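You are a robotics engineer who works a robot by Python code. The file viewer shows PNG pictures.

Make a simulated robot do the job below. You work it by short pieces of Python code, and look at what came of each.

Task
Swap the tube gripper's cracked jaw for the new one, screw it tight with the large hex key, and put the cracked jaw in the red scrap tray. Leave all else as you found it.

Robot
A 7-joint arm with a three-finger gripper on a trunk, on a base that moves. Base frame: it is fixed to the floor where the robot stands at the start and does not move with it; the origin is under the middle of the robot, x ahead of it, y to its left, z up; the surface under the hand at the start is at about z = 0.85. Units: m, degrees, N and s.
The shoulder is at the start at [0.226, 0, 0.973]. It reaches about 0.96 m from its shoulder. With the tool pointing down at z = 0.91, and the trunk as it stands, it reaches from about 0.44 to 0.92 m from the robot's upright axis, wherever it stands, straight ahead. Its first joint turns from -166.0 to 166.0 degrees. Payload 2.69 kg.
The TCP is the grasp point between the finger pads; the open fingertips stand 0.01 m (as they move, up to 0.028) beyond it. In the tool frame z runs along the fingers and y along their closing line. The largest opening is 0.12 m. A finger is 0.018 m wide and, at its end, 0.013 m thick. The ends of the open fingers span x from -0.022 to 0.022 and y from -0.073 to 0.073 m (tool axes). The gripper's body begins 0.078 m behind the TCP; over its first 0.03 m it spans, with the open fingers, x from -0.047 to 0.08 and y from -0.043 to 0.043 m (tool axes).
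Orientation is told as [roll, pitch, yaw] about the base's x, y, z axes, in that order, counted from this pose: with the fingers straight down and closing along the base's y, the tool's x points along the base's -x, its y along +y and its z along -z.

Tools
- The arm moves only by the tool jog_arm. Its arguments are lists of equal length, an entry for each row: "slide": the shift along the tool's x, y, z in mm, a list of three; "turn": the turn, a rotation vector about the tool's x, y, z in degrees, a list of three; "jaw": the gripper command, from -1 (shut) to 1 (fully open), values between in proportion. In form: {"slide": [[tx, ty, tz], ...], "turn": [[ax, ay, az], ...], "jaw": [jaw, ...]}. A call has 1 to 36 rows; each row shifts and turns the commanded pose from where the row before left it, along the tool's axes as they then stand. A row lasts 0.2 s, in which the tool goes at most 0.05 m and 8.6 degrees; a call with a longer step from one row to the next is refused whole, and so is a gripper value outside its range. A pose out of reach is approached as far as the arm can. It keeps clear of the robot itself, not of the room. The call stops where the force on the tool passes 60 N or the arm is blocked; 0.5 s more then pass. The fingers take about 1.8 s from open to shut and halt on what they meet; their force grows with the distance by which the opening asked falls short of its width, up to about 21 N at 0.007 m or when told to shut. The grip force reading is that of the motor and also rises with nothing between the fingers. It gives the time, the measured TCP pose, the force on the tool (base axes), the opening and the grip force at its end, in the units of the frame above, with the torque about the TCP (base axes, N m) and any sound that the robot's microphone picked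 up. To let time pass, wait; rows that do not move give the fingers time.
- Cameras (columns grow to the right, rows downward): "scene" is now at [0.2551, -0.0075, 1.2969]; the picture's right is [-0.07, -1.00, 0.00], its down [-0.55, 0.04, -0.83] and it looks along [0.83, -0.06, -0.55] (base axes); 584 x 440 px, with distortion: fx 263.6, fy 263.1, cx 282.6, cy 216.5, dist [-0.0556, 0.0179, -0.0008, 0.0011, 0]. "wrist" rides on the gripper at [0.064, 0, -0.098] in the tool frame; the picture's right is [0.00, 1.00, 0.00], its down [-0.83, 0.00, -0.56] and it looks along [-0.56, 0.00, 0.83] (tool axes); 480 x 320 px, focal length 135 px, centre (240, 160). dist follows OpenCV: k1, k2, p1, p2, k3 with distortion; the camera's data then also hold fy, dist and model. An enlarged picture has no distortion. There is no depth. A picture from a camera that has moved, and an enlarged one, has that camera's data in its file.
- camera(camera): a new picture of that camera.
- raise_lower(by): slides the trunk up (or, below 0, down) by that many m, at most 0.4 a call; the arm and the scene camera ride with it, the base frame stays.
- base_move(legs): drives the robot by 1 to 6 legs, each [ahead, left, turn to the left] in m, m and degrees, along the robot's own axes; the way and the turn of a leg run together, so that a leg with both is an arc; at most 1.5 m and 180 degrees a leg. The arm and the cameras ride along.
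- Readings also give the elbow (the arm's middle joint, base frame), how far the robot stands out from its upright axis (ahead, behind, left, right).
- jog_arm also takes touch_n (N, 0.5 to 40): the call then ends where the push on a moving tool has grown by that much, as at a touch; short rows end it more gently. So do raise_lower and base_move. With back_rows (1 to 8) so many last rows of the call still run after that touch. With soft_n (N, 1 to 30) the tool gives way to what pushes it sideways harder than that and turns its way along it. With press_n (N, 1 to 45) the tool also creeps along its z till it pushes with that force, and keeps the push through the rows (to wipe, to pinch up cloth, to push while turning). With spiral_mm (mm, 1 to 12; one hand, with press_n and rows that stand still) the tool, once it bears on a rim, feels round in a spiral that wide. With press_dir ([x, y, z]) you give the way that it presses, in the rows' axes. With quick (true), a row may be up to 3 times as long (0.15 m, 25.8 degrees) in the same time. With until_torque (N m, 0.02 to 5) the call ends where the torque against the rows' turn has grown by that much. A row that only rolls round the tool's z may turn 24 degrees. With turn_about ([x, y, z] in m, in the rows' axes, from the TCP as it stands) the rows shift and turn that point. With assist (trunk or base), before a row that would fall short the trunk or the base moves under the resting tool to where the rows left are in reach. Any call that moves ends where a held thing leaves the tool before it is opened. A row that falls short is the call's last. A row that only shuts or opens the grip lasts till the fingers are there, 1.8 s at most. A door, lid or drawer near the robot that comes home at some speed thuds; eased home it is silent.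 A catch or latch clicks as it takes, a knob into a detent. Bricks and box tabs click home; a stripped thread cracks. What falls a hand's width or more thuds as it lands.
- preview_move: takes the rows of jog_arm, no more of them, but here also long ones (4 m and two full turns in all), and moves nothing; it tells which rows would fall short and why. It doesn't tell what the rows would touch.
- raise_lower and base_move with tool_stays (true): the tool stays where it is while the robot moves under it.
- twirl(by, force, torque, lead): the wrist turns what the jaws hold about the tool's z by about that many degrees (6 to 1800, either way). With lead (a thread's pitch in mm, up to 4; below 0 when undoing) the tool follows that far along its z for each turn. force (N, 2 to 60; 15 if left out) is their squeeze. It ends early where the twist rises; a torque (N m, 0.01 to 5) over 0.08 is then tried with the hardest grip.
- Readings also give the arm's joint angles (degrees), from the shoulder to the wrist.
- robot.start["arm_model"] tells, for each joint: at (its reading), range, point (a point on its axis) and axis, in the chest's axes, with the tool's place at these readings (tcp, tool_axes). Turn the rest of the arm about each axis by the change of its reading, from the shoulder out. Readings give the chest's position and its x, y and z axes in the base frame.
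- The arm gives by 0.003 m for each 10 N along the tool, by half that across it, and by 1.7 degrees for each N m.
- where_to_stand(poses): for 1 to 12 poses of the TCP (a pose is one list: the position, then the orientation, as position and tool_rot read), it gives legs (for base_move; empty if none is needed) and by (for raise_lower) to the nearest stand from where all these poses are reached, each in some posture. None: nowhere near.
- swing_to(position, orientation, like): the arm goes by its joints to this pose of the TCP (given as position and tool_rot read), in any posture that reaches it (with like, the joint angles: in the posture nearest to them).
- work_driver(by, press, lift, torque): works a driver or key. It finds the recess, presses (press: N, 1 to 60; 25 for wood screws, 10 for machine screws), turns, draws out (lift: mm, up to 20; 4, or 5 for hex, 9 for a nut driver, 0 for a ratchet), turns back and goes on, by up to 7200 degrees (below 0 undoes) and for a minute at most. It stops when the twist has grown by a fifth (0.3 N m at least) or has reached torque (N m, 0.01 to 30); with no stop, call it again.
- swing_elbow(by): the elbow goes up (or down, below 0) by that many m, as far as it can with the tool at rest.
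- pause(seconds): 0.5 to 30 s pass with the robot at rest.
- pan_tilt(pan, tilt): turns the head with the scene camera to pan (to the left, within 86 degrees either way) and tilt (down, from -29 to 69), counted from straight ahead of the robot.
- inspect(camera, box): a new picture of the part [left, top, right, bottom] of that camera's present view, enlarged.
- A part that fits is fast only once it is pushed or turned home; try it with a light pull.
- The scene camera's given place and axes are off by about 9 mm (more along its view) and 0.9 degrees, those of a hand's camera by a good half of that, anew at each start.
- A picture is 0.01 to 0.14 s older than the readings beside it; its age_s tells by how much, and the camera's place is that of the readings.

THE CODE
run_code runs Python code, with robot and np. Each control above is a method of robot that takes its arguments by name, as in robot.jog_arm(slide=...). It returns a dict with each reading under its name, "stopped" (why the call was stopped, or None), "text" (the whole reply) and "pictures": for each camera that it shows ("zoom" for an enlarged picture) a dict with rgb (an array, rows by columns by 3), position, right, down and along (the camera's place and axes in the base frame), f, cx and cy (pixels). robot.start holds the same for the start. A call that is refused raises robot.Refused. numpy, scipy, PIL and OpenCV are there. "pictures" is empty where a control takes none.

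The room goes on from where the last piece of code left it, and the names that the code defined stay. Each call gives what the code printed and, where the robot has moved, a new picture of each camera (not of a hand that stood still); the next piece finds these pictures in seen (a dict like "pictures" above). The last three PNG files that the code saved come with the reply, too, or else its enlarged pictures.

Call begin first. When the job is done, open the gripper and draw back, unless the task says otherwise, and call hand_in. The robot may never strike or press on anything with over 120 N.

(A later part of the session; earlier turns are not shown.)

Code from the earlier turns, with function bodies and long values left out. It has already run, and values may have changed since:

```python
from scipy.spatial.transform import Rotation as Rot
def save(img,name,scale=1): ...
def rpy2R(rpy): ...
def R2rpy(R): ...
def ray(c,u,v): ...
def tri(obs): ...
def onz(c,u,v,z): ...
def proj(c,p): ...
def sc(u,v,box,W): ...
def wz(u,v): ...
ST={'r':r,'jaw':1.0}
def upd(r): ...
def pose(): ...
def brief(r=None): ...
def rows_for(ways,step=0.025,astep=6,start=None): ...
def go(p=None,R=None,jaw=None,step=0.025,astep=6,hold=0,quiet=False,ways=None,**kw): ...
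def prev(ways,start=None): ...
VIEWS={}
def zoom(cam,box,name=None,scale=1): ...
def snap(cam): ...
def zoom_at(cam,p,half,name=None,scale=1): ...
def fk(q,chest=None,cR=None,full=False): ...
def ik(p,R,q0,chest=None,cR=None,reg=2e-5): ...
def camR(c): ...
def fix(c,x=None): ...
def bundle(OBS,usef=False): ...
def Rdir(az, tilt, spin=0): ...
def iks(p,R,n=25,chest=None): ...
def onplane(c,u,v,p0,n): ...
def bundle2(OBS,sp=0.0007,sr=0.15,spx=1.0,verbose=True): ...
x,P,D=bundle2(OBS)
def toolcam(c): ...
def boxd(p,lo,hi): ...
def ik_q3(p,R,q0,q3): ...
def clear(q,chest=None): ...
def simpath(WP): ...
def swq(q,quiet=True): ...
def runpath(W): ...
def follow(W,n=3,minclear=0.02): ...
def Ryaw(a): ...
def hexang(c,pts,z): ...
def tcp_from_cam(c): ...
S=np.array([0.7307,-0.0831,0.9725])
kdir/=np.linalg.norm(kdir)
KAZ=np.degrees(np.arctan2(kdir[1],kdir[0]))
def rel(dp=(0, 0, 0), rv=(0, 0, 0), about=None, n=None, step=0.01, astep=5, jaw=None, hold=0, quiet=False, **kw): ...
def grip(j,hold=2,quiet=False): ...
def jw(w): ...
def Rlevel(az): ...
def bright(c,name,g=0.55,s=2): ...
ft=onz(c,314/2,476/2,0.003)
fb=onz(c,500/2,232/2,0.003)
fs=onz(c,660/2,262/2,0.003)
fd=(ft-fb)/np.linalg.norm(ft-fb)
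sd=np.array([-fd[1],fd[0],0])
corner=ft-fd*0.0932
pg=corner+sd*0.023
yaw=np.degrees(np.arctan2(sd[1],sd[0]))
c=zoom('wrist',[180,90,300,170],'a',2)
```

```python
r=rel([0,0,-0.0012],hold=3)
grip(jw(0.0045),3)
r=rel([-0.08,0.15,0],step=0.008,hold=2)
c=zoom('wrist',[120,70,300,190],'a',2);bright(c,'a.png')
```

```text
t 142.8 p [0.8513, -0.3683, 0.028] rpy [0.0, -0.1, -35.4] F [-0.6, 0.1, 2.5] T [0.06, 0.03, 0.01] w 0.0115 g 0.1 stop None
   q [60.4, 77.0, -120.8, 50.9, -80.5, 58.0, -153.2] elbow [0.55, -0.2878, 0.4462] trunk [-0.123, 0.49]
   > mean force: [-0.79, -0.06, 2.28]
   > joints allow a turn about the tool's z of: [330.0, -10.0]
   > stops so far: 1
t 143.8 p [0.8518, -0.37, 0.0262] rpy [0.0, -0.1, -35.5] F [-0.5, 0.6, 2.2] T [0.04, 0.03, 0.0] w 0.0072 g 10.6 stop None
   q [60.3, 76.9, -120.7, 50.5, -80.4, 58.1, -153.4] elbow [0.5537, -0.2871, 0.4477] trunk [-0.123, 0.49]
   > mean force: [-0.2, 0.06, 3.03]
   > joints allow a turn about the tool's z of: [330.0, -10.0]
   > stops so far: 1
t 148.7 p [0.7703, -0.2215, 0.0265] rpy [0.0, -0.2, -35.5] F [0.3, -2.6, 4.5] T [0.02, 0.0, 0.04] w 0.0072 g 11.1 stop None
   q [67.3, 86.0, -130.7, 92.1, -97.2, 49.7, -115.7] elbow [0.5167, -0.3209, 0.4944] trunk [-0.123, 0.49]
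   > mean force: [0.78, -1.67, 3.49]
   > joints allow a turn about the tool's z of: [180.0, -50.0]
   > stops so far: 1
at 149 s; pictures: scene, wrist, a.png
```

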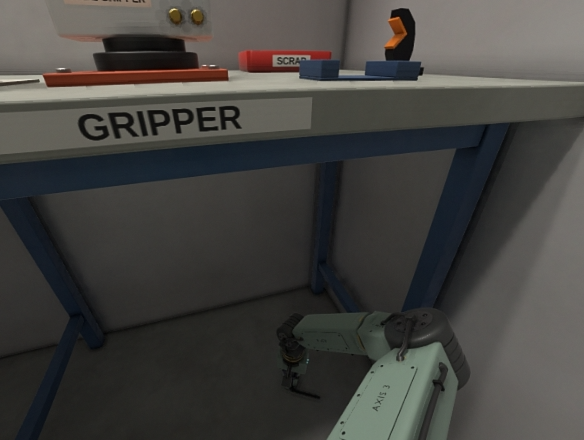

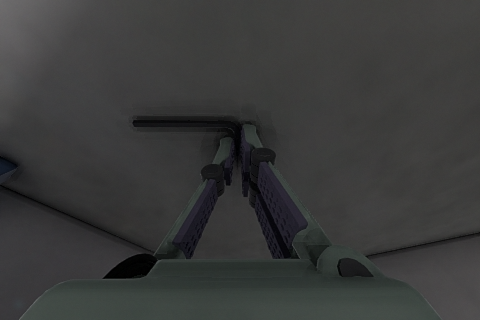

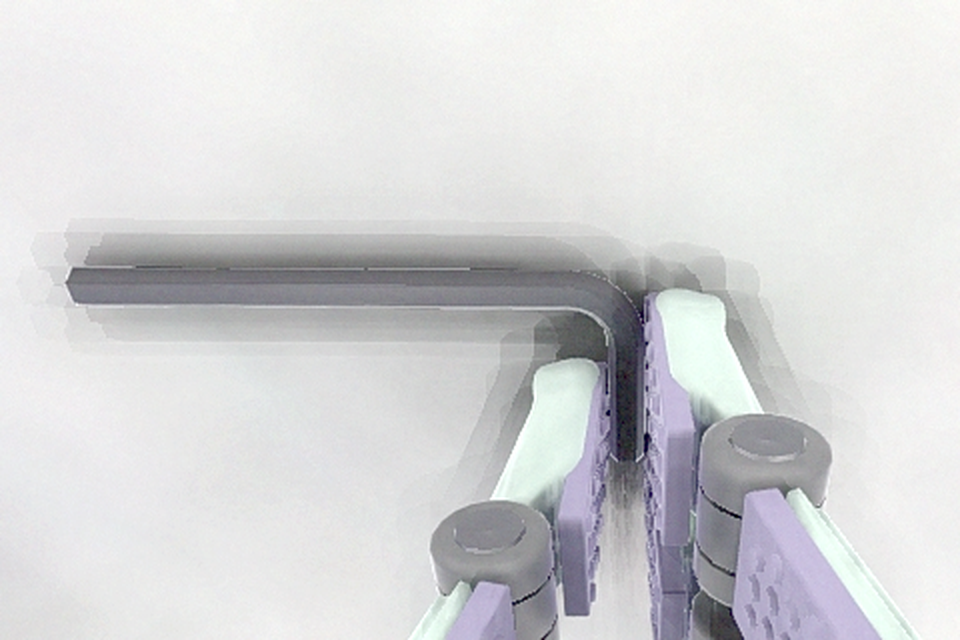

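```python
r=upd(robot.pan_tilt(pan=-22,tilt=55))
def look2(p=None,half=48,box=[120,70,300,190]):
    p=pose()[0]+pose()[1][:,2]*0.025 if p is None else p
    c=zoom('wrist',box); a=(c['rgb']/255.)**0.6*255; VIEWS['lw']=c
    d=zoom_at('scene',p,half); b=(d['rgb']/255.)**0.6*255; VIEWS['ls']=d
    H=max(a.shape[0],b.shape[0]); im=np.zeros((H,a.shape[1]+b.shape[1],3)); im[:a.shape[0],:a.shape[1]]=a; im[:b.shape[0],a.shape[1]:]=b
    return im
r=rel([0,0,0.016],step=0.002,hold=2)
save(look2(),'a.png')
r=upd(robot.pause(seconds=8));brief()
save(look2(),'b.png')
```

```text
t 152.1 p [0.7724, -0.2203, 0.0421] rpy [0.0, -0.2, -35.5] F [0.8, -0.6, 0.2] T [0.0, 0.02, 0.01] w 0.0072 g 10.5 stop None
   q [67.9, 87.7, -129.9, 94.0, -96.3, 50.4, -115.4] elbow [0.5137, -0.3218, 0.5112] trunk [-0.123, 0.49]
   > mean force: [-0.53, -0.02, 0.06]
   > joints allow a turn about the tool's z of: [210.0, -50.0]
   > stops so far: 1
t 160.1 p [0.7724, -0.2202, 0.0419] rpy [0.0, -0.2, -35.5] F [0.8, -0.8, -1.1] T [-0.01, -0.01, 0.02] w 0.0072 g 10.8 stop None
   q [67.9, 87.7, -129.9, 94.0, -96.3, 50.4, -115.4] elbow [0.5157, -0.3216, 0.5086] trunk [-0.123, 0.49]
   > mean force: [0.01, 0.02, -0.15]
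   > stops so far: 1
at 160 s; pictures: scene, wrist, a.png, b.png
```

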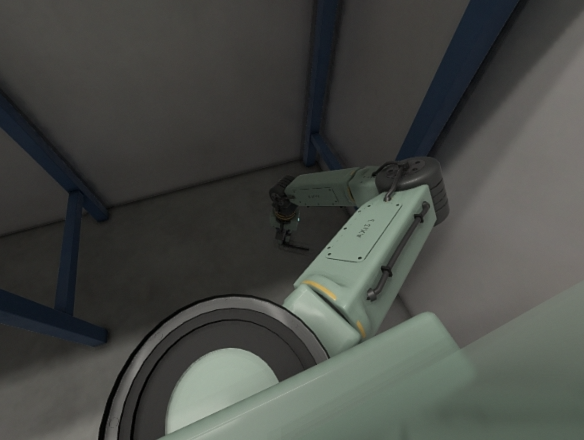

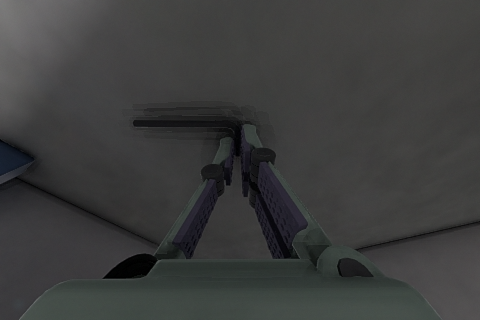

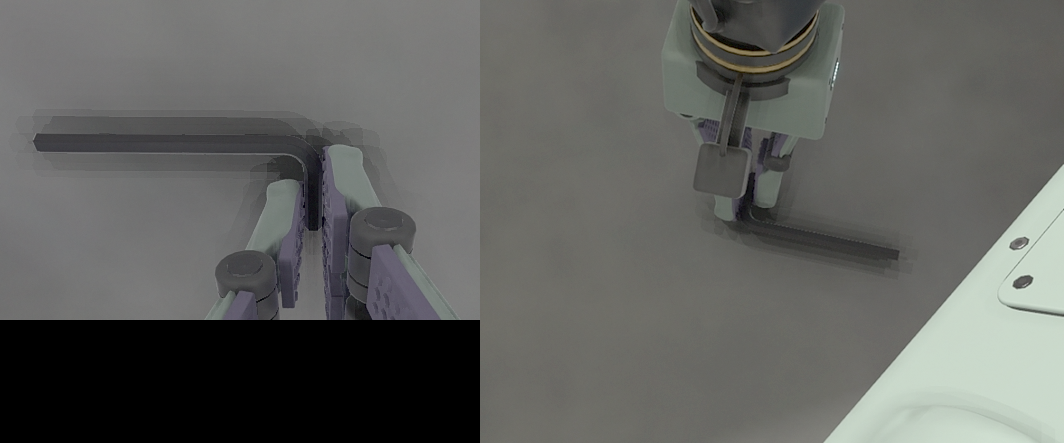

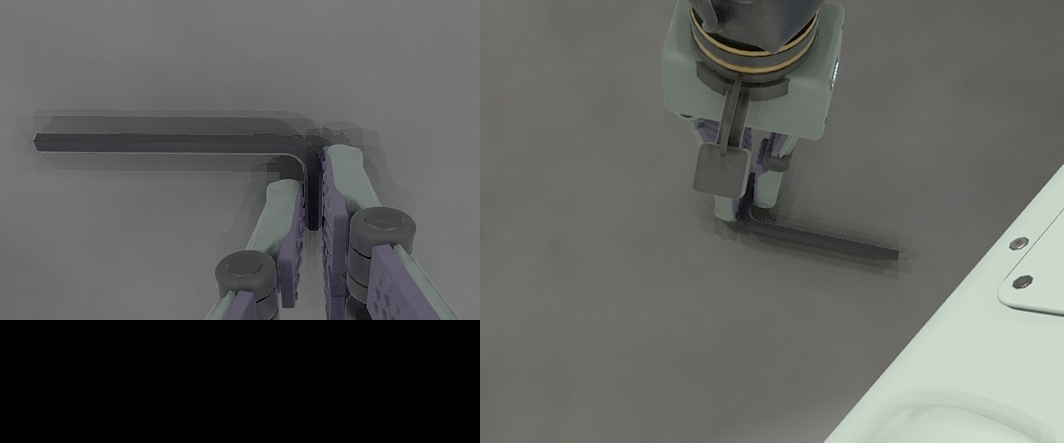

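```python
r=rel([0,0,-0.0145],step=0.002,hold=2)
grip(jw(0.022),2,quiet=True)
p,R=pose()
corner=p-sd*0.023;corner[2]=0.003
pg=corner+fd*0.035
yaw2=np.degrees(np.arctan2(fd[1],fd[0]))
rel([0,0,0.03],quiet=True)
go([pg[0],pg[1],0.05],Ryaw(yaw2),hold=2,jaw=jw(0.03))
c=zoom('wrist',[165,80,315,180],'fw4',2);bright(c,'fw4.png')
```

```text
t 162.3 p [0.7729, -0.2199, 0.0275] rpy [0.0, -0.2, -35.5] F [-0.4, -0.2, -0.7] T [-0.02, 0.0, -0.01] w 0.0072 g 10.3 stop None
   q [67.2, 86.2, -130.7, 92.2, -97.0, 49.6, -115.6] elbow [0.5185, -0.3204, 0.4997] trunk [-0.123, 0.49]
   > mean force: [-0.03, -0.26, -0.26]
   > joints allow a turn about the tool's z of: [190.0, -50.0]
   > stops so far: 1
t 167.9 p [0.7325, -0.2348, 0.0496] rpy [0.3, -0.2, -125.6] F [-0.8, -0.2, -0.2] T [0.03, -0.03, 0.0] w 0.0303 g 0.0 stop None
   q [76.6, 86.8, -127.3, 100.7, -102.2, 54.3, -25.3] elbow [0.4621, -0.3431, 0.4995] trunk [-0.123, 0.49]
   > mean force: [0.25, -0.12, 0.08]
   > joints allow a turn about the tool's z of: [100.0, -140.0]
   > stops so far: 1
at 168 s; pictures: scene, wrist, fw4.png
```

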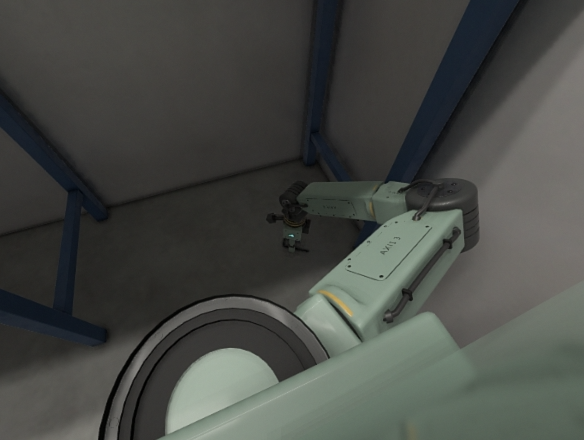

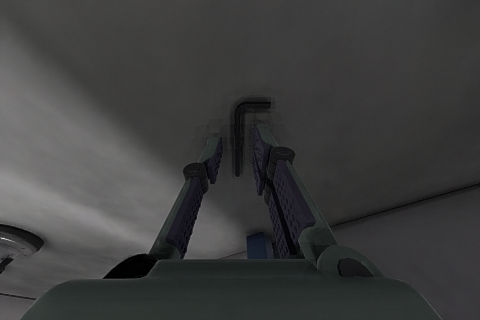

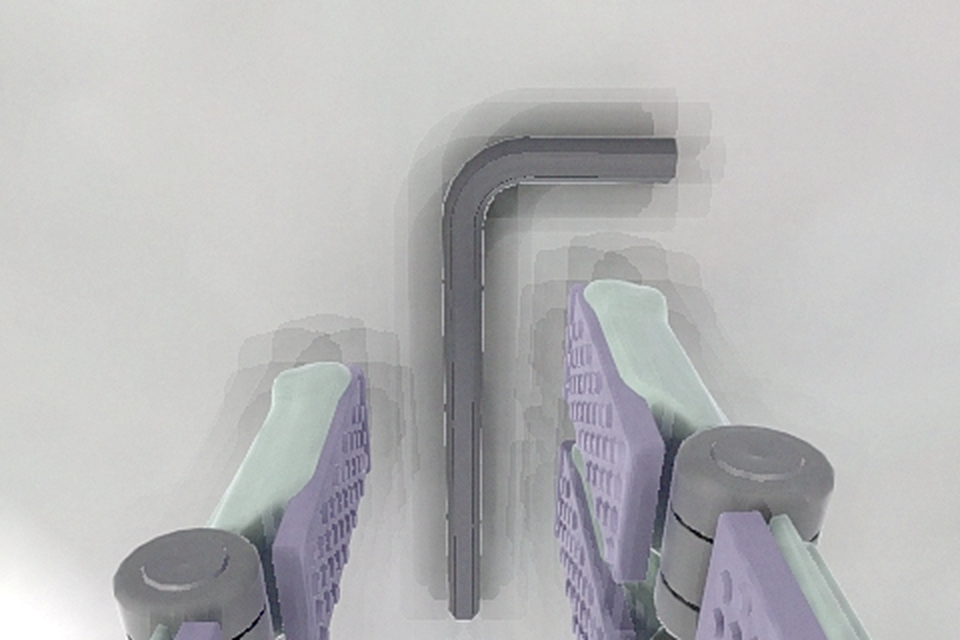

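```python
c=fix(VIEWS['fw4']);p,R=pose()
for uv in ((464,160),(464,619),(677,160)): print(R.T@(onz(c,uv[0]/2,uv[1]/2,0.003)-p)*1000)
grip(jw(0.012),1,quiet=True)
rel([0,0,-0.018],quiet=True)
r=rel([0,0,-0.009],step=0.001,touch_n=3,quiet=True)
r=rel([0,0,-0.0015],hold=3)
grip(jw(0.004),3)
r=rel([0,0,0.022],step=0.002,hold=2)
save(look2(box=[165,80,315,180]),'a.png')
S_=[[8,0,0],[-8,0,0],[0,8,0],[0,-8,0],[0,0,-8],[0,0,8]]*4+[[0,0,0]]*3
r=upd(robot.jog_arm(slide=S_,turn=[[0,0,0]]*len(S_),jaw=[ST['jaw']]*len(S_)));brief()
save(look2(box=[165,80,315,180]),'b.png')
```

```text
[35.6748  1.3751 46.4836]
[-59.3813   1.1583  46.8143]
[35.8735 34.7104 46.6574]
t 171.4 p [0.7328, -0.2352, 0.0283] rpy [0.3, -0.2, -125.6] F [0.0, -1.0, -0.5] T [0.0, -0.02, 0.02] w 0.0126 g 0.1 stop stopped in row 7: the force on the tool changed by as much as was asked; the commanded pose now lies on the row's line, as far along as the tool got
   q [75.7, 84.7, -128.7, 98.1, -103.3, 53.0, -25.7] elbow [0.4685, -0.3406, 0.4878] trunk [-0.119, 0.494]
   > joints allow a turn about the tool's z of: [80.0, -140.0]
   > stops so far: 1
   > stopped in row 7: the force on the tool changed by as much as was asked; the commanded pose now lies on the row's line, as far along as the tool got
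t 172.3 p [0.7329, -0.2353, 0.0282] rpy [0.2, -0.1, -125.6] F [-2.4, 0.0, 4.8] T [0.06, 0.08, 0.01] w 0.0126 g 0.1 stop None
   q [75.7, 84.6, -128.7, 98.0, -103.2, 53.0, -25.9] elbow [0.4685, -0.3406, 0.4878] trunk [-0.119, 0.494]
   > mean force: [-1.37, 0.16, 4.49]
   > joints allow a turn about the tool's z of: [80.0, -140.0]
   > stops so far: 1
t 173.3 p [0.7333, -0.2364, 0.0265] rpy [0.2, -0.1, -125.6] F [-1.2, -0.5, 4.1] T [0.02, 0.05, -0.03] w 0.0077 g 9.2 stop None
   q [75.7, 84.5, -128.7, 97.9, -103.1, 52.9, -26.0] elbow [0.4685, -0.3406, 0.4878] trunk [-0.119, 0.494]
   > mean force: [-0.76, 0.19, 4.19]
   > joints allow a turn about the tool's z of: [80.0, -140.0]
   > stops so far: 1
t 176.0 p [0.7329, -0.2345, 0.0474] rpy [0.2, -0.1, -125.6] F [0.3, 0.1, -0.2] T [0.02, 0.01, 0.01] w 0.0077 g 8.4 stop None
   q [76.4, 86.8, -127.5, 100.4, -101.9, 54.0, -25.5] elbow [0.4654, -0.3413, 0.5007] trunk [-0.119, 0.494]
   > mean force: [0.66, 0.03, 0.11]
   > joints allow a turn about the tool's z of: [100.0, -140.0]
   > stops so far: 1
t 181.5 p [0.7326, -0.2345, 0.0479] rpy [0.2, -0.1, -125.6] F [0.5, 0.3, 0.1] T [-0.03, 0.0, 0.02] w 0.0077 g 8.5 stop None
   q [76.2, 87.3, -127.9, 100.5, -101.6, 53.5, -25.4] elbow [0.4655, -0.3404, 0.5014] trunk [-0.119, 0.494]
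   > mean force: [0.01, 0.09, -0.63]
   > joints allow a turn about the tool's z of: [100.0, -140.0]
   > stops so far: 1
at 182 s; pictures: scene, wrist, a.png, b.png
```

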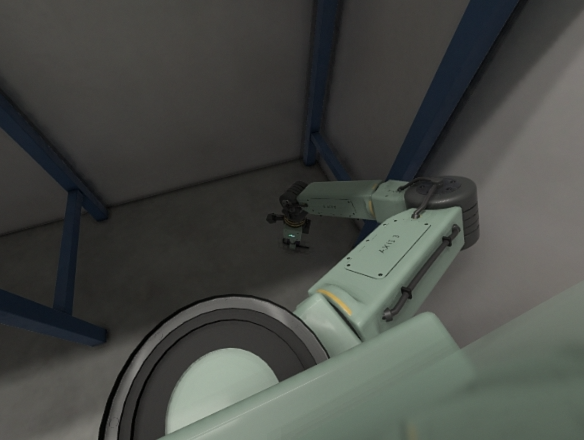

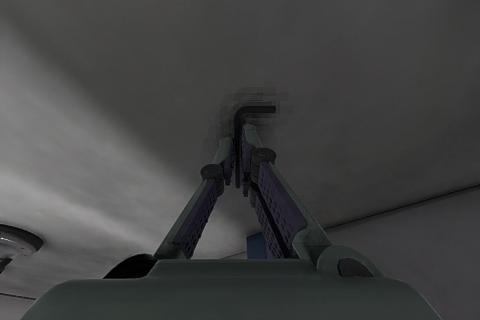

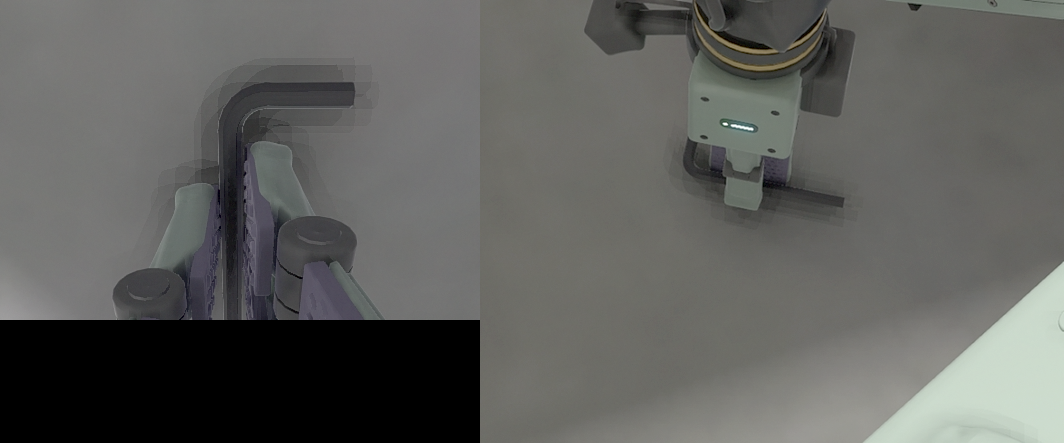

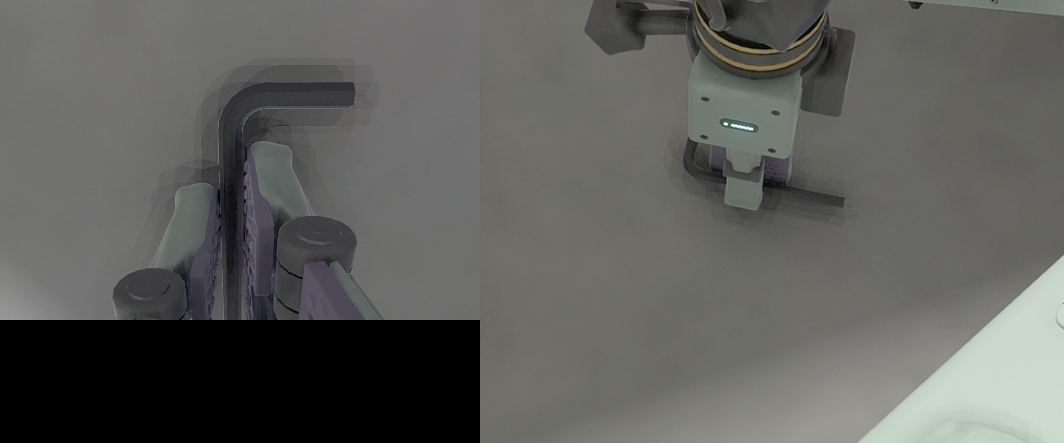

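```python
def held(): return ST['r']['gripper_width']>0.004
r=go([0.68,-0.19,0.12],Ryaw(-125.6),step=0.008,astep=3,quiet=True)
if held(): r=go([0.60,-0.17,0.30],Ryaw(-125.6),step=0.008,astep=3)
if held() and not r['stopped']:
    r=upd(robot.base_move(legs=[[-0.14,0,0]],touch_n=20));brief();print(r['robot x, y, heading'],r['stands out'])
save(look2(box=[165,80,315,180]),'a.png')
```

```text
t 190.0 p [0.6005, -0.169, 0.3015] rpy [-0.2, -0.2, -125.7] F [-1.3, 0.2, 0.3] T [0.02, -0.04, -0.01] w 0.0077 g 7.9 stop None
   q [104.1, 109.6, -97.5, 142.5, -83.4, 70.3, -18.6] elbow [0.3031, -0.3365, 0.6566] trunk [-0.117, 0.496]
   > joints allow a turn about the tool's z of: [60.0, -150.0]
   > stops so far: 1
t 193.2 p [0.4603, -0.1699, 0.3002] rpy [-0.3, -0.2, -125.7] F [1.2, -0.1, -0.5] T [-0.01, -0.01, -0.02] w 0.0077 g 9.0 stop None
   q [104.1, 109.6, -97.5, 142.5, -83.4, 70.3, -18.6] elbow [0.1652, -0.3407, 0.655] trunk [-0.116, 0.497]
   > stops so far: 1
[-0.0104, 0.0003, -0.3] [0.532, 0.306, 0.306, 0.414]
at 193 s; pictures: scene, wrist, a.png
```

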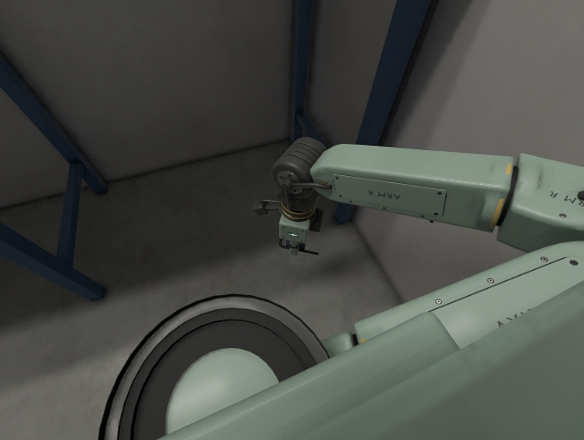

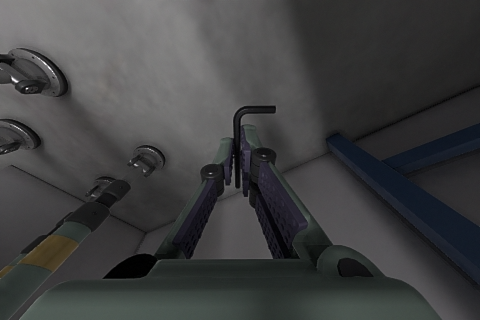

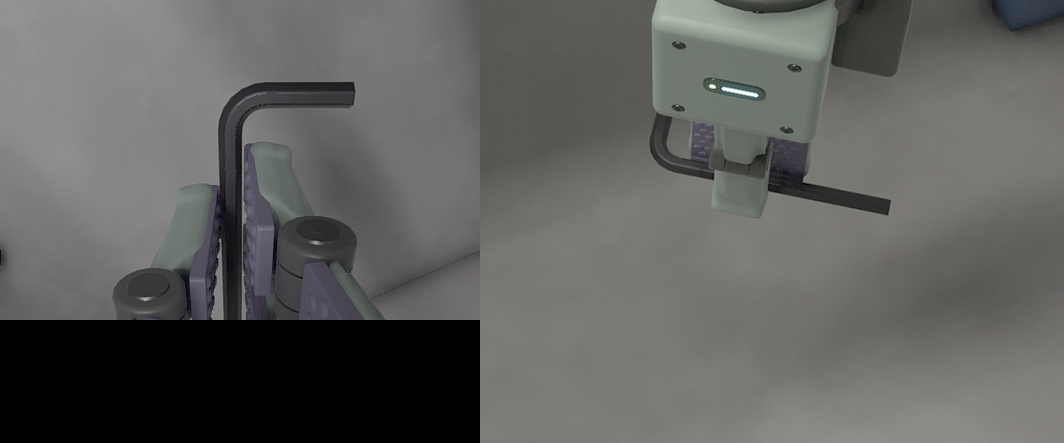

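```python
r=upd(robot.pan_tilt(pan=-10,tilt=38))
r=upd(robot.raise_lower(by=0.25,touch_n=20));brief()
if held() and not r['stopped']: r=upd(robot.raise_lower(by=0.24,touch_n=20));brief()
if held() and not r['stopped']: r=go([0.47,-0.19,0.93],Ryaw(-110),step=0.008,astep=2,quiet=True)
if held() and not r['stopped']: r=go([0.635,-0.225,0.93],Ryaw(-92.3),step=0.008,astep=2,hold=2)
c=zoom('wrist',[150,70,330,190],'r1',2)
c=zoom_at('scene',[0.64,-0.22,0.88],48,'r2',1.5)
```

```text
t 210.5 p [0.4609, -0.1698, 0.5507] rpy [-0.3, -0.2, -125.7] F [-0.9, -0.9, 0.4] T [0.0, 0.01, 0.0] w 0.0077 g 8.5 stop None
   q [104.1, 109.7, -97.4, 142.4, -83.2, 70.4, -18.6] elbow [0.1654, -0.3371, 0.9031] trunk [-0.366, 0.247]
   > stops so far: 1
t 226.1 p [0.4605, -0.1694, 0.7916] rpy [-0.3, -0.2, -125.7] F [0.4, -0.6, 0.0] T [-0.02, 0.04, 0.0] w 0.0077 g 8.1 stop None
   q [104.1, 109.7, -97.5, 142.4, -83.3, 70.3, -18.6] elbow [0.1665, -0.338, 1.1437] trunk [-0.606, 0.007]
   > stops so far: 1
t 235.1 p [0.6346, -0.226, 0.9286] rpy [-0.1, -0.1, -92.4] F [-0.4, -0.2, 0.3] T [0.03, -0.03, 0.02] w 0.0077 g 7.8 stop None
   q [82.8, 105.8, -82.3, 104.9, -72.8, 93.2, -64.0] elbow [0.2932, -0.3372, 1.133] trunk [-0.606, 0.007]
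   > mean force: [0.58, 0.07, -0.69]
   > joints allow a turn about the tool's z of: [70.0, -110.0]
   > stops so far: 1
at 235 s; pictures: scene, wrist, r1.png, r2.png
```

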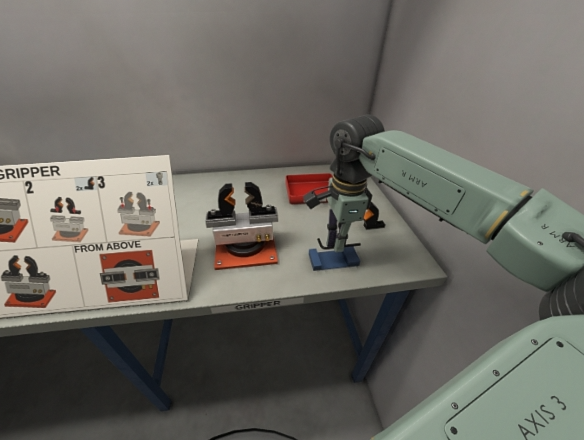

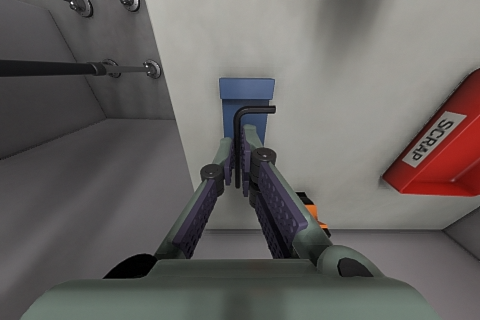

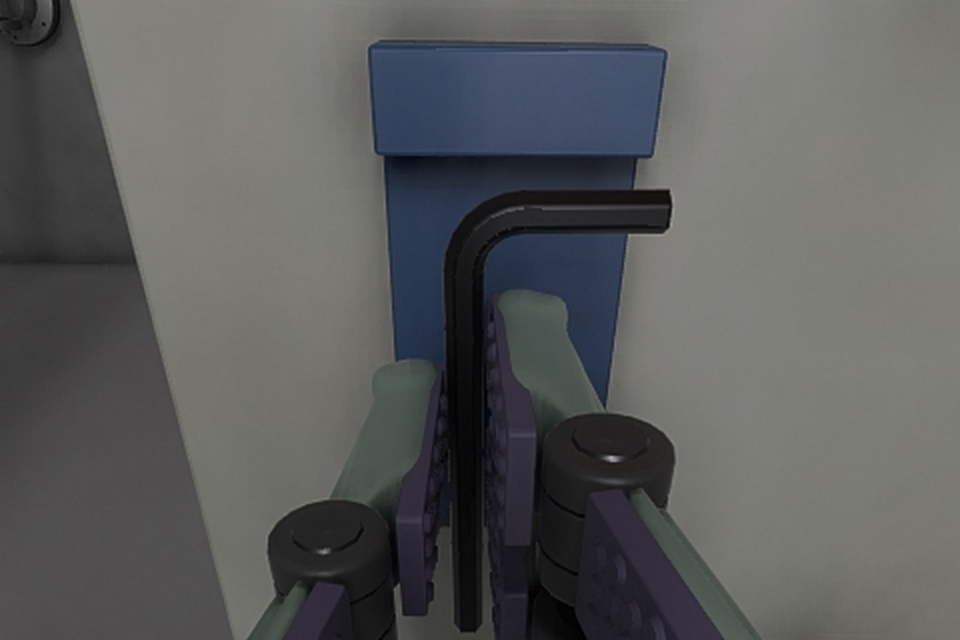

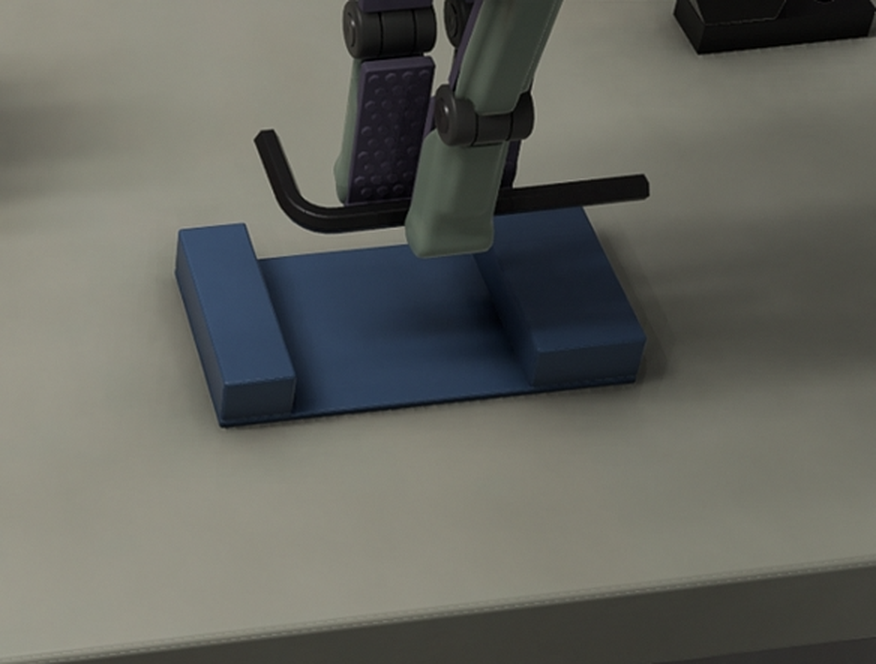

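```python
c=fix(VIEWS['r1'])
for n,uv in dict(B2=(375,155),B1=(653,157),B3=(369,48),B4=(667,51)).items(): print(n,onz(c,uv[0]/2,uv[1]/2,0.869)-P[n])
r=go([0.634,-0.2145,0.902],Ryaw(-92.3),step=0.005,quiet=True)
r=rel([0,0,-0.009],step=0.001,touch_n=2.5)
r=rel([0,0,-0.0007],hold=3)
save(look2(box=[150,70,330,190]),'a.png')
```

```text
B2 [-0.0009 -0.0009 -0.0009]
B1 [-0.0003 -0.0008  0.0002]
B3 [-0.0004 -0.0002 -0.0008]
B4 [-0.0006 -0.0006  0.0003]
t 239.2 p [0.6338, -0.2147, 0.8946] rpy [0.0, -0.1, -92.4] F [0.9, -0.6, 0.4] T [-0.02, 0.0, 0.03] w 0.0077 g 8.1 stop stopped in row 9: the force on the tool changed by as much as was asked; the commanded pose now lies on the row's line, as far along as the tool got
   q [82.4, 103.7, -85.1, 108.0, -75.6, 90.4, -61.5] elbow [0.295, -0.3414, 1.1212] trunk [-0.608, 0.005]
   > joints allow a turn about the tool's z of: [100.0, -110.0]
   > stops so far: 1
   > stopped in row 9: the force on the tool changed by as much as was asked; the commanded pose now lies on the row's line, as far along as the tool got
t 240.1 p [0.6339, -0.2147, 0.8946] rpy [0.0, -0.1, -92.4] F [-0.4, 0.4, -0.5] T [0.04, 0.01, -0.01] w 0.0077 g 8.2 stop None
   q [82.4, 103.7, -85.1, 108.0, -75.6, 90.4, -61.5] elbow [0.295, -0.3414, 1.1212] trunk [-0.608, 0.005]
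   > mean force: [-0.08, -0.36, -0.19]
   > joints allow a turn about the tool's z of: [100.0, -110.0]
   > stops so far: 1
at 240 s; pictures: scene, wrist, a.png
```

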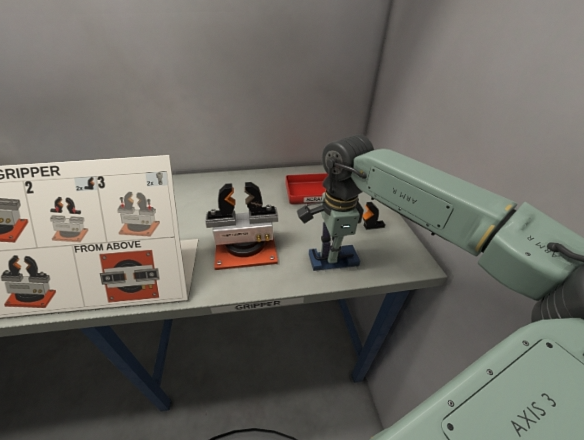

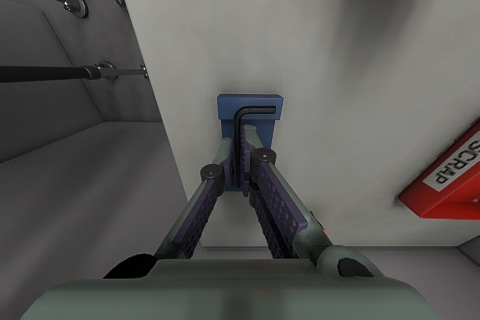

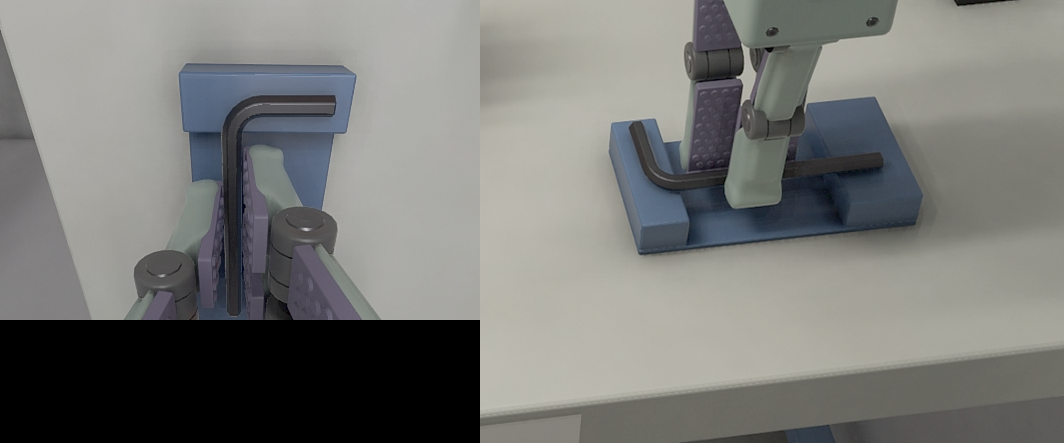

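```python
grip(jw(0.024),2,quiet=True)
rel([0,0,0.06],quiet=True)
TH=8
kdir2=-kdir; KT2=np.array([0.634,-0.2145,0.8705])+kdir2*0.0593
Rk2=Rdir(KAZ-180,TH); pk2=KT2-kdir2*0.050-Rk2[:,2]*0.0142
p=pose()[0]
ways=[(p+[0,0,0.02],Ryaw(-150)),(p+[0,0,0.02],Ryaw(-210)),(pk2+[0,0,0.045],Rk2)]
r=prev(ways)
if 'every row' in r['text']:
    go(ways=ways,hold=2)
    c=zoom('wrist',[165,70,315,170],'r1',2)
```

```text
every row is in reach
t 249.3 p [0.6347, -0.2225, 0.9284] rpy [0.1, 8.0, 87.9] F [0.8, 0.7, 0.4] T [-0.02, 0.02, -0.02] w 0.024 g 0.0 stop None
   q [81.1, 111.2, -85.3, 107.9, -75.2, 91.7, 119.4] elbow [0.3002, -0.3271, 1.1634] trunk [-0.608, 0.005]
   > mean force: [0.4, 0.2, -0.21]
   > joints allow a turn about the tool's z of: [50.0, -290.0]
   > stops so far: 1
at 249 s; pictures: scene, wrist, r1.png
```

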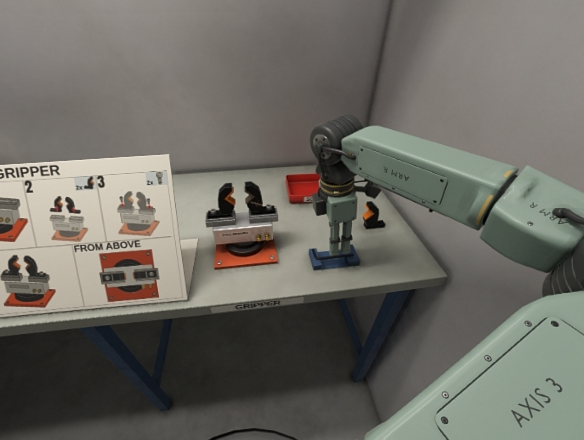

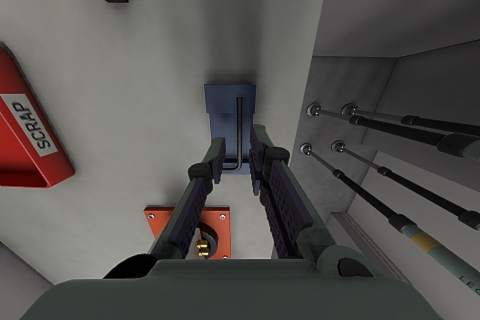

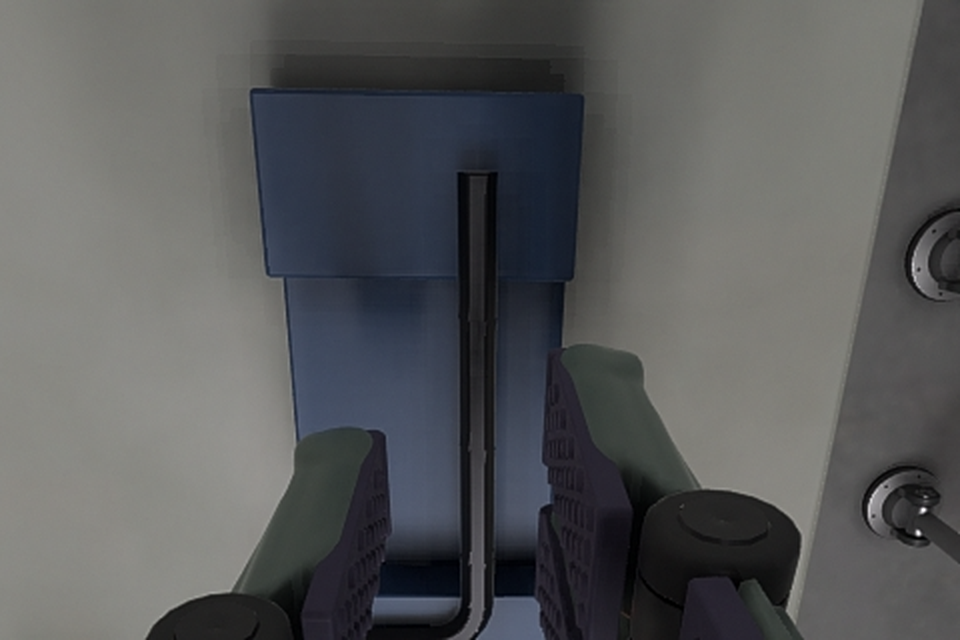

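```python
c=toolcam(VIEWS['r1']);p,R=pose()
n=R.T@np.array([0,0,1.]); p0=R.T@np.array([0,0,0.8735-p[2]])
a=onplane(c,477/2,174/2,p0,n);b=onplane(c,478/2,580/2,p0,n);print(a*1000,b*1000)
off=R@np.array([0,(a[1]+b[1])/2,0])
rel(off+[0,0,-0.036],jaw=jw(0.016),touch_n=4,quiet=True)
r=rel([0,0,-0.0085],step=0.001,touch_n=3,hold=1)
save(look2(box=[165,70,315,170]),'a.png')
```

```text
[39.7716  2.1561 61.0329] [-35.1096   2.8687  50.5103]
t 253.2 p [0.6322, -0.2204, 0.8854] rpy [0.1, 8.0, 87.9] F [-0.3, 0.7, -0.2] T [0.01, 0.01, -0.04] w 0.016 g 0.1 stop None
   q [81.0, 107.4, -89.0, 110.7, -80.0, 89.0, 121.5] elbow [0.3026, -0.3325, 1.1424] trunk [-0.608, 0.005]
   > joints allow a turn about the tool's z of: [50.0, -290.0]
   > stops so far: 1
at 253 s; pictures: scene, wrist, a.png
```

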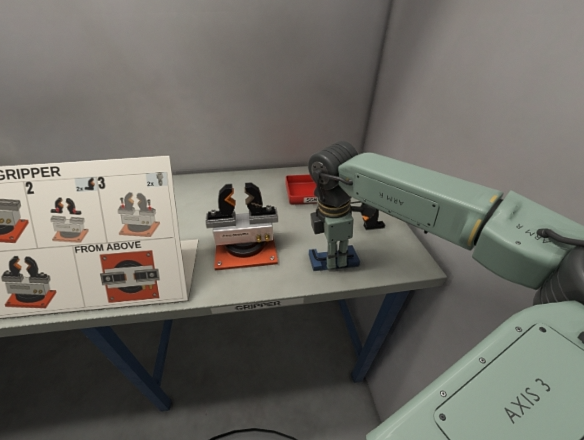

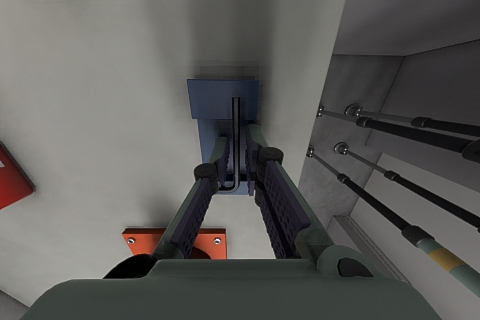

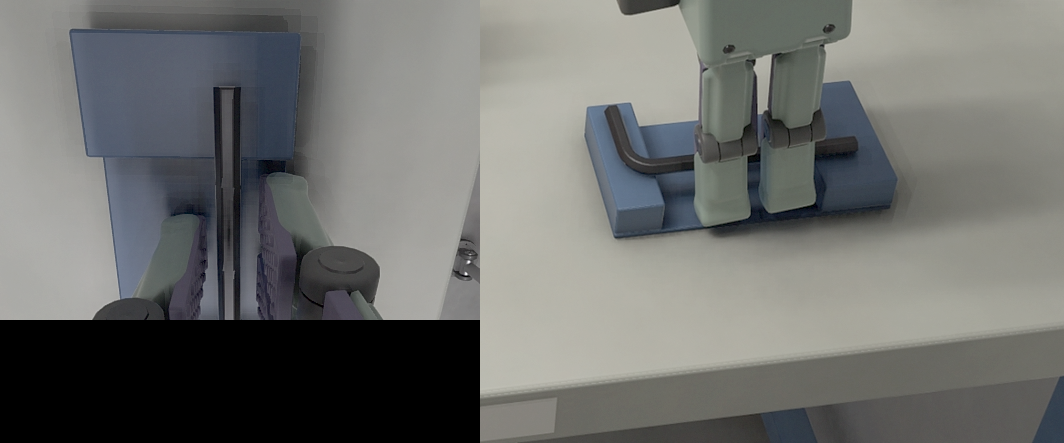

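```python
rel([0.0009,0,0],hold=1,quiet=True)
grip(jw(0.0035),3)
def est():
    c=snap('wrist'); a,b=tcp_from_cam(c); p,R=pose(); f,fR=fk(ST['r']['joint angles'])
    return (a+p)/2,Rot.from_matrix([rpy2R(b),R]).mean().as_matrix()
pp,Rp=est()
c=zoom('wrist',[180,75,300,155],'k6',2)
rel([0,0,0.015],step=0.003,hold=2,quiet=True)
r=upd(robot.pause(seconds=4))
S_=[[6,0,0],[-6,0,0],[0,6,0],[0,-6,0],[0,0,-6],[0,0,6]]*2+[[0,0,0]]*3
r=upd(robot.jog_arm(slide=S_,turn=[[0,0,0]]*len(S_),jaw=[ST['jaw']]*len(S_)));brief()
c=zoom('wrist',[180,75,300,155],'k7',2)
```

```text
t 254.7 p [0.6324, -0.2228, 0.8851] rpy [0.1, 8.0, 87.9] F [-0.2, -1.2, -0.1] T [-0.01, -0.02, 0.0] w 0.0065 g 18.2 stop None
   q [80.9, 107.4, -89.1, 110.6, -80.1, 89.0, 121.5] elbow [0.3061, -0.3349, 1.1417] trunk [-0.608, 0.005]
   > mean force: [0.15, -0.01, -0.26]
   > joints allow a turn about the tool's z of: [50.0, -290.0]
   > stops so far: 1
t 263.3 p [0.6332, -0.2212, 0.9002] rpy [0.1, 8.0, 87.9] F [-0.4, -0.1, -0.8] T [0.0, -0.02, 0.0] w 0.0065 g 18.1 stop None
   q [81.0, 108.6, -87.8, 109.9, -78.5, 89.8, 120.9] elbow [0.3052, -0.3317, 1.1504] trunk [-0.608, 0.005]
   > mean force: [0.17, 0.21, -0.03]
   > joints allow a turn about the tool's z of: [50.0, -290.0]
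   > stops so far: 1
at 263 s; pictures: scene, wrist, k6.png, k7.png
```

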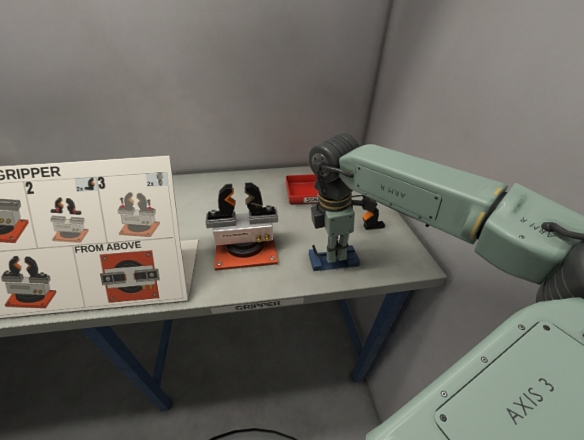

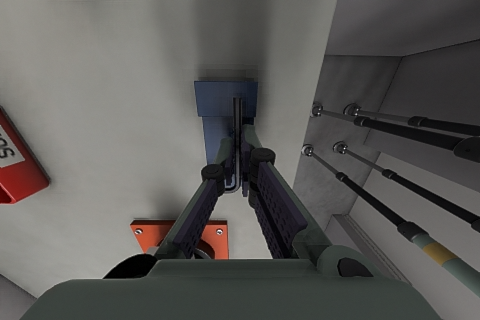

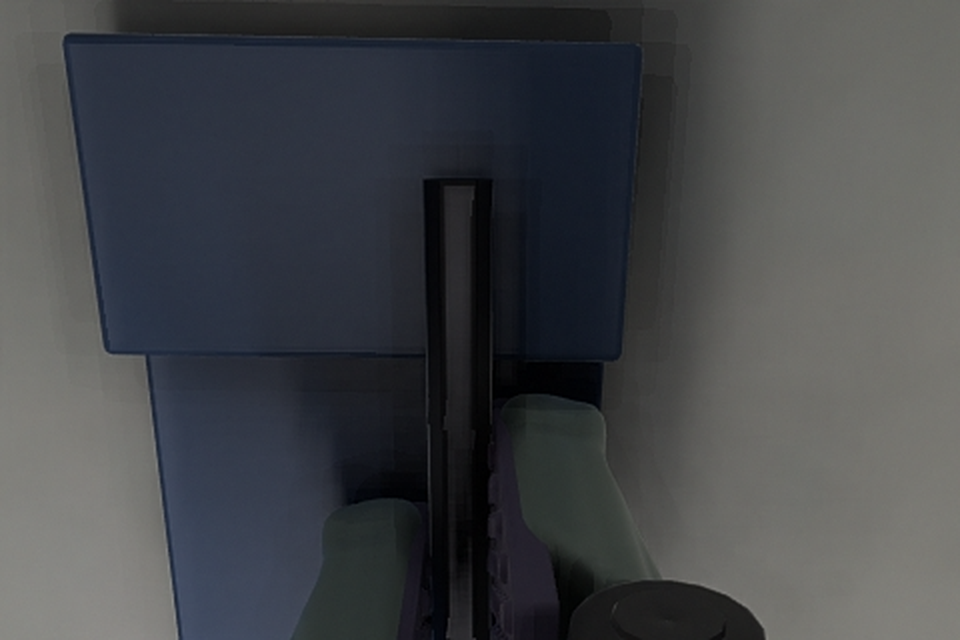

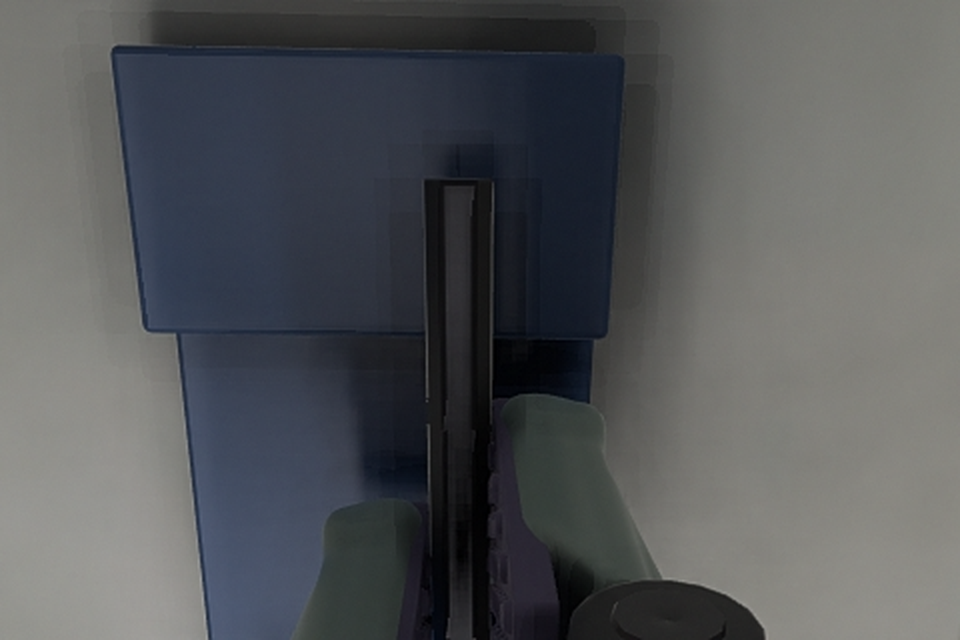

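```python
c=toolcam(VIEWS['k6']); n=Rp.T@np.array([0,0,1.]); p0=Rp.T@np.array([0,0,0.8705-pp[2]])
Kt=onplane(c,458/2,179/2,p0,n); Kd=Rp.T@kdir2; Kd[1]=0; Kd/=np.linalg.norm(Kd); print(Kt*1000,Kd,pp)
Rl=Rlevel(92.2)
ways=[([0.67,-0.21,0.95],Rdir(-90,-10)),([0.72,-0.17,1.02],Rdir(-88,-45)),(S+[0,-0.035,0.015]-Rl@Kt,Rl)]
r=prev(ways)
if 'every row' in r['text']:
  for w in ways:
    r=go(*w,step=0.008,astep=2.5,quiet=True); print(r['joint angles'],r['elbow'],r['gripper_width'],clear(np.array(r['joint angles'])))
    if r['stopped'] or not held(): break
brief()
c=zoom_at('wrist',S+[0,-0.01,0.01],60,'a',2)
c=zoom_at('scene',S+[0,-0.01,0.05],48,'b',1.5)
```

```text
[46.1132  0.1518 21.6021] [0.9905 0.     0.1377] [ 0.6332 -0.2223  0.8855]
every row is in reach
[77.9, 104.5, -81.3, 94.2, -65.1, 94.0, 109.2] [0.3225, -0.3314, 1.1251] 0.0065 {'table': 0.061, 'card': 0.281, 'grip': 0.061, 'wall': 0.072}
[67.9, 95.9, -73.8, 70.0, -43.6, 101.7, 103.1] [0.38, -0.3174, 1.0808] 0.0065 {'table': 0.132, 'card': 0.244, 'grip': 0.024, 'wall': 0.078}
[65.5, 79.7, -67.7, 66.7, -25.2, 97.4, 104.8] [0.3933, -0.3094, 0.9816] 0.0065 {'table': 0.112, 'card': 0.204, 'grip': -0.016, 'wall': 0.048}
t 272.0 p [0.7323, -0.1326, 1.036] rpy [-1.4, -82.0, 93.4] F [-0.1, -0.3, -0.6] T [-0.01, -0.01, -0.01] w 0.0065 g 18.5 stop None
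   q [65.5, 79.7, -67.7, 66.7, -25.2, 97.4, 104.8] elbow [0.3933, -0.3094, 0.9816] trunk [-0.608, 0.005]
   > joints allow a turn about the tool's z of: [110.0, -290.0]
   > stops so far: 1
at 272 s; pictures: scene, wrist, a.png, b.png
```

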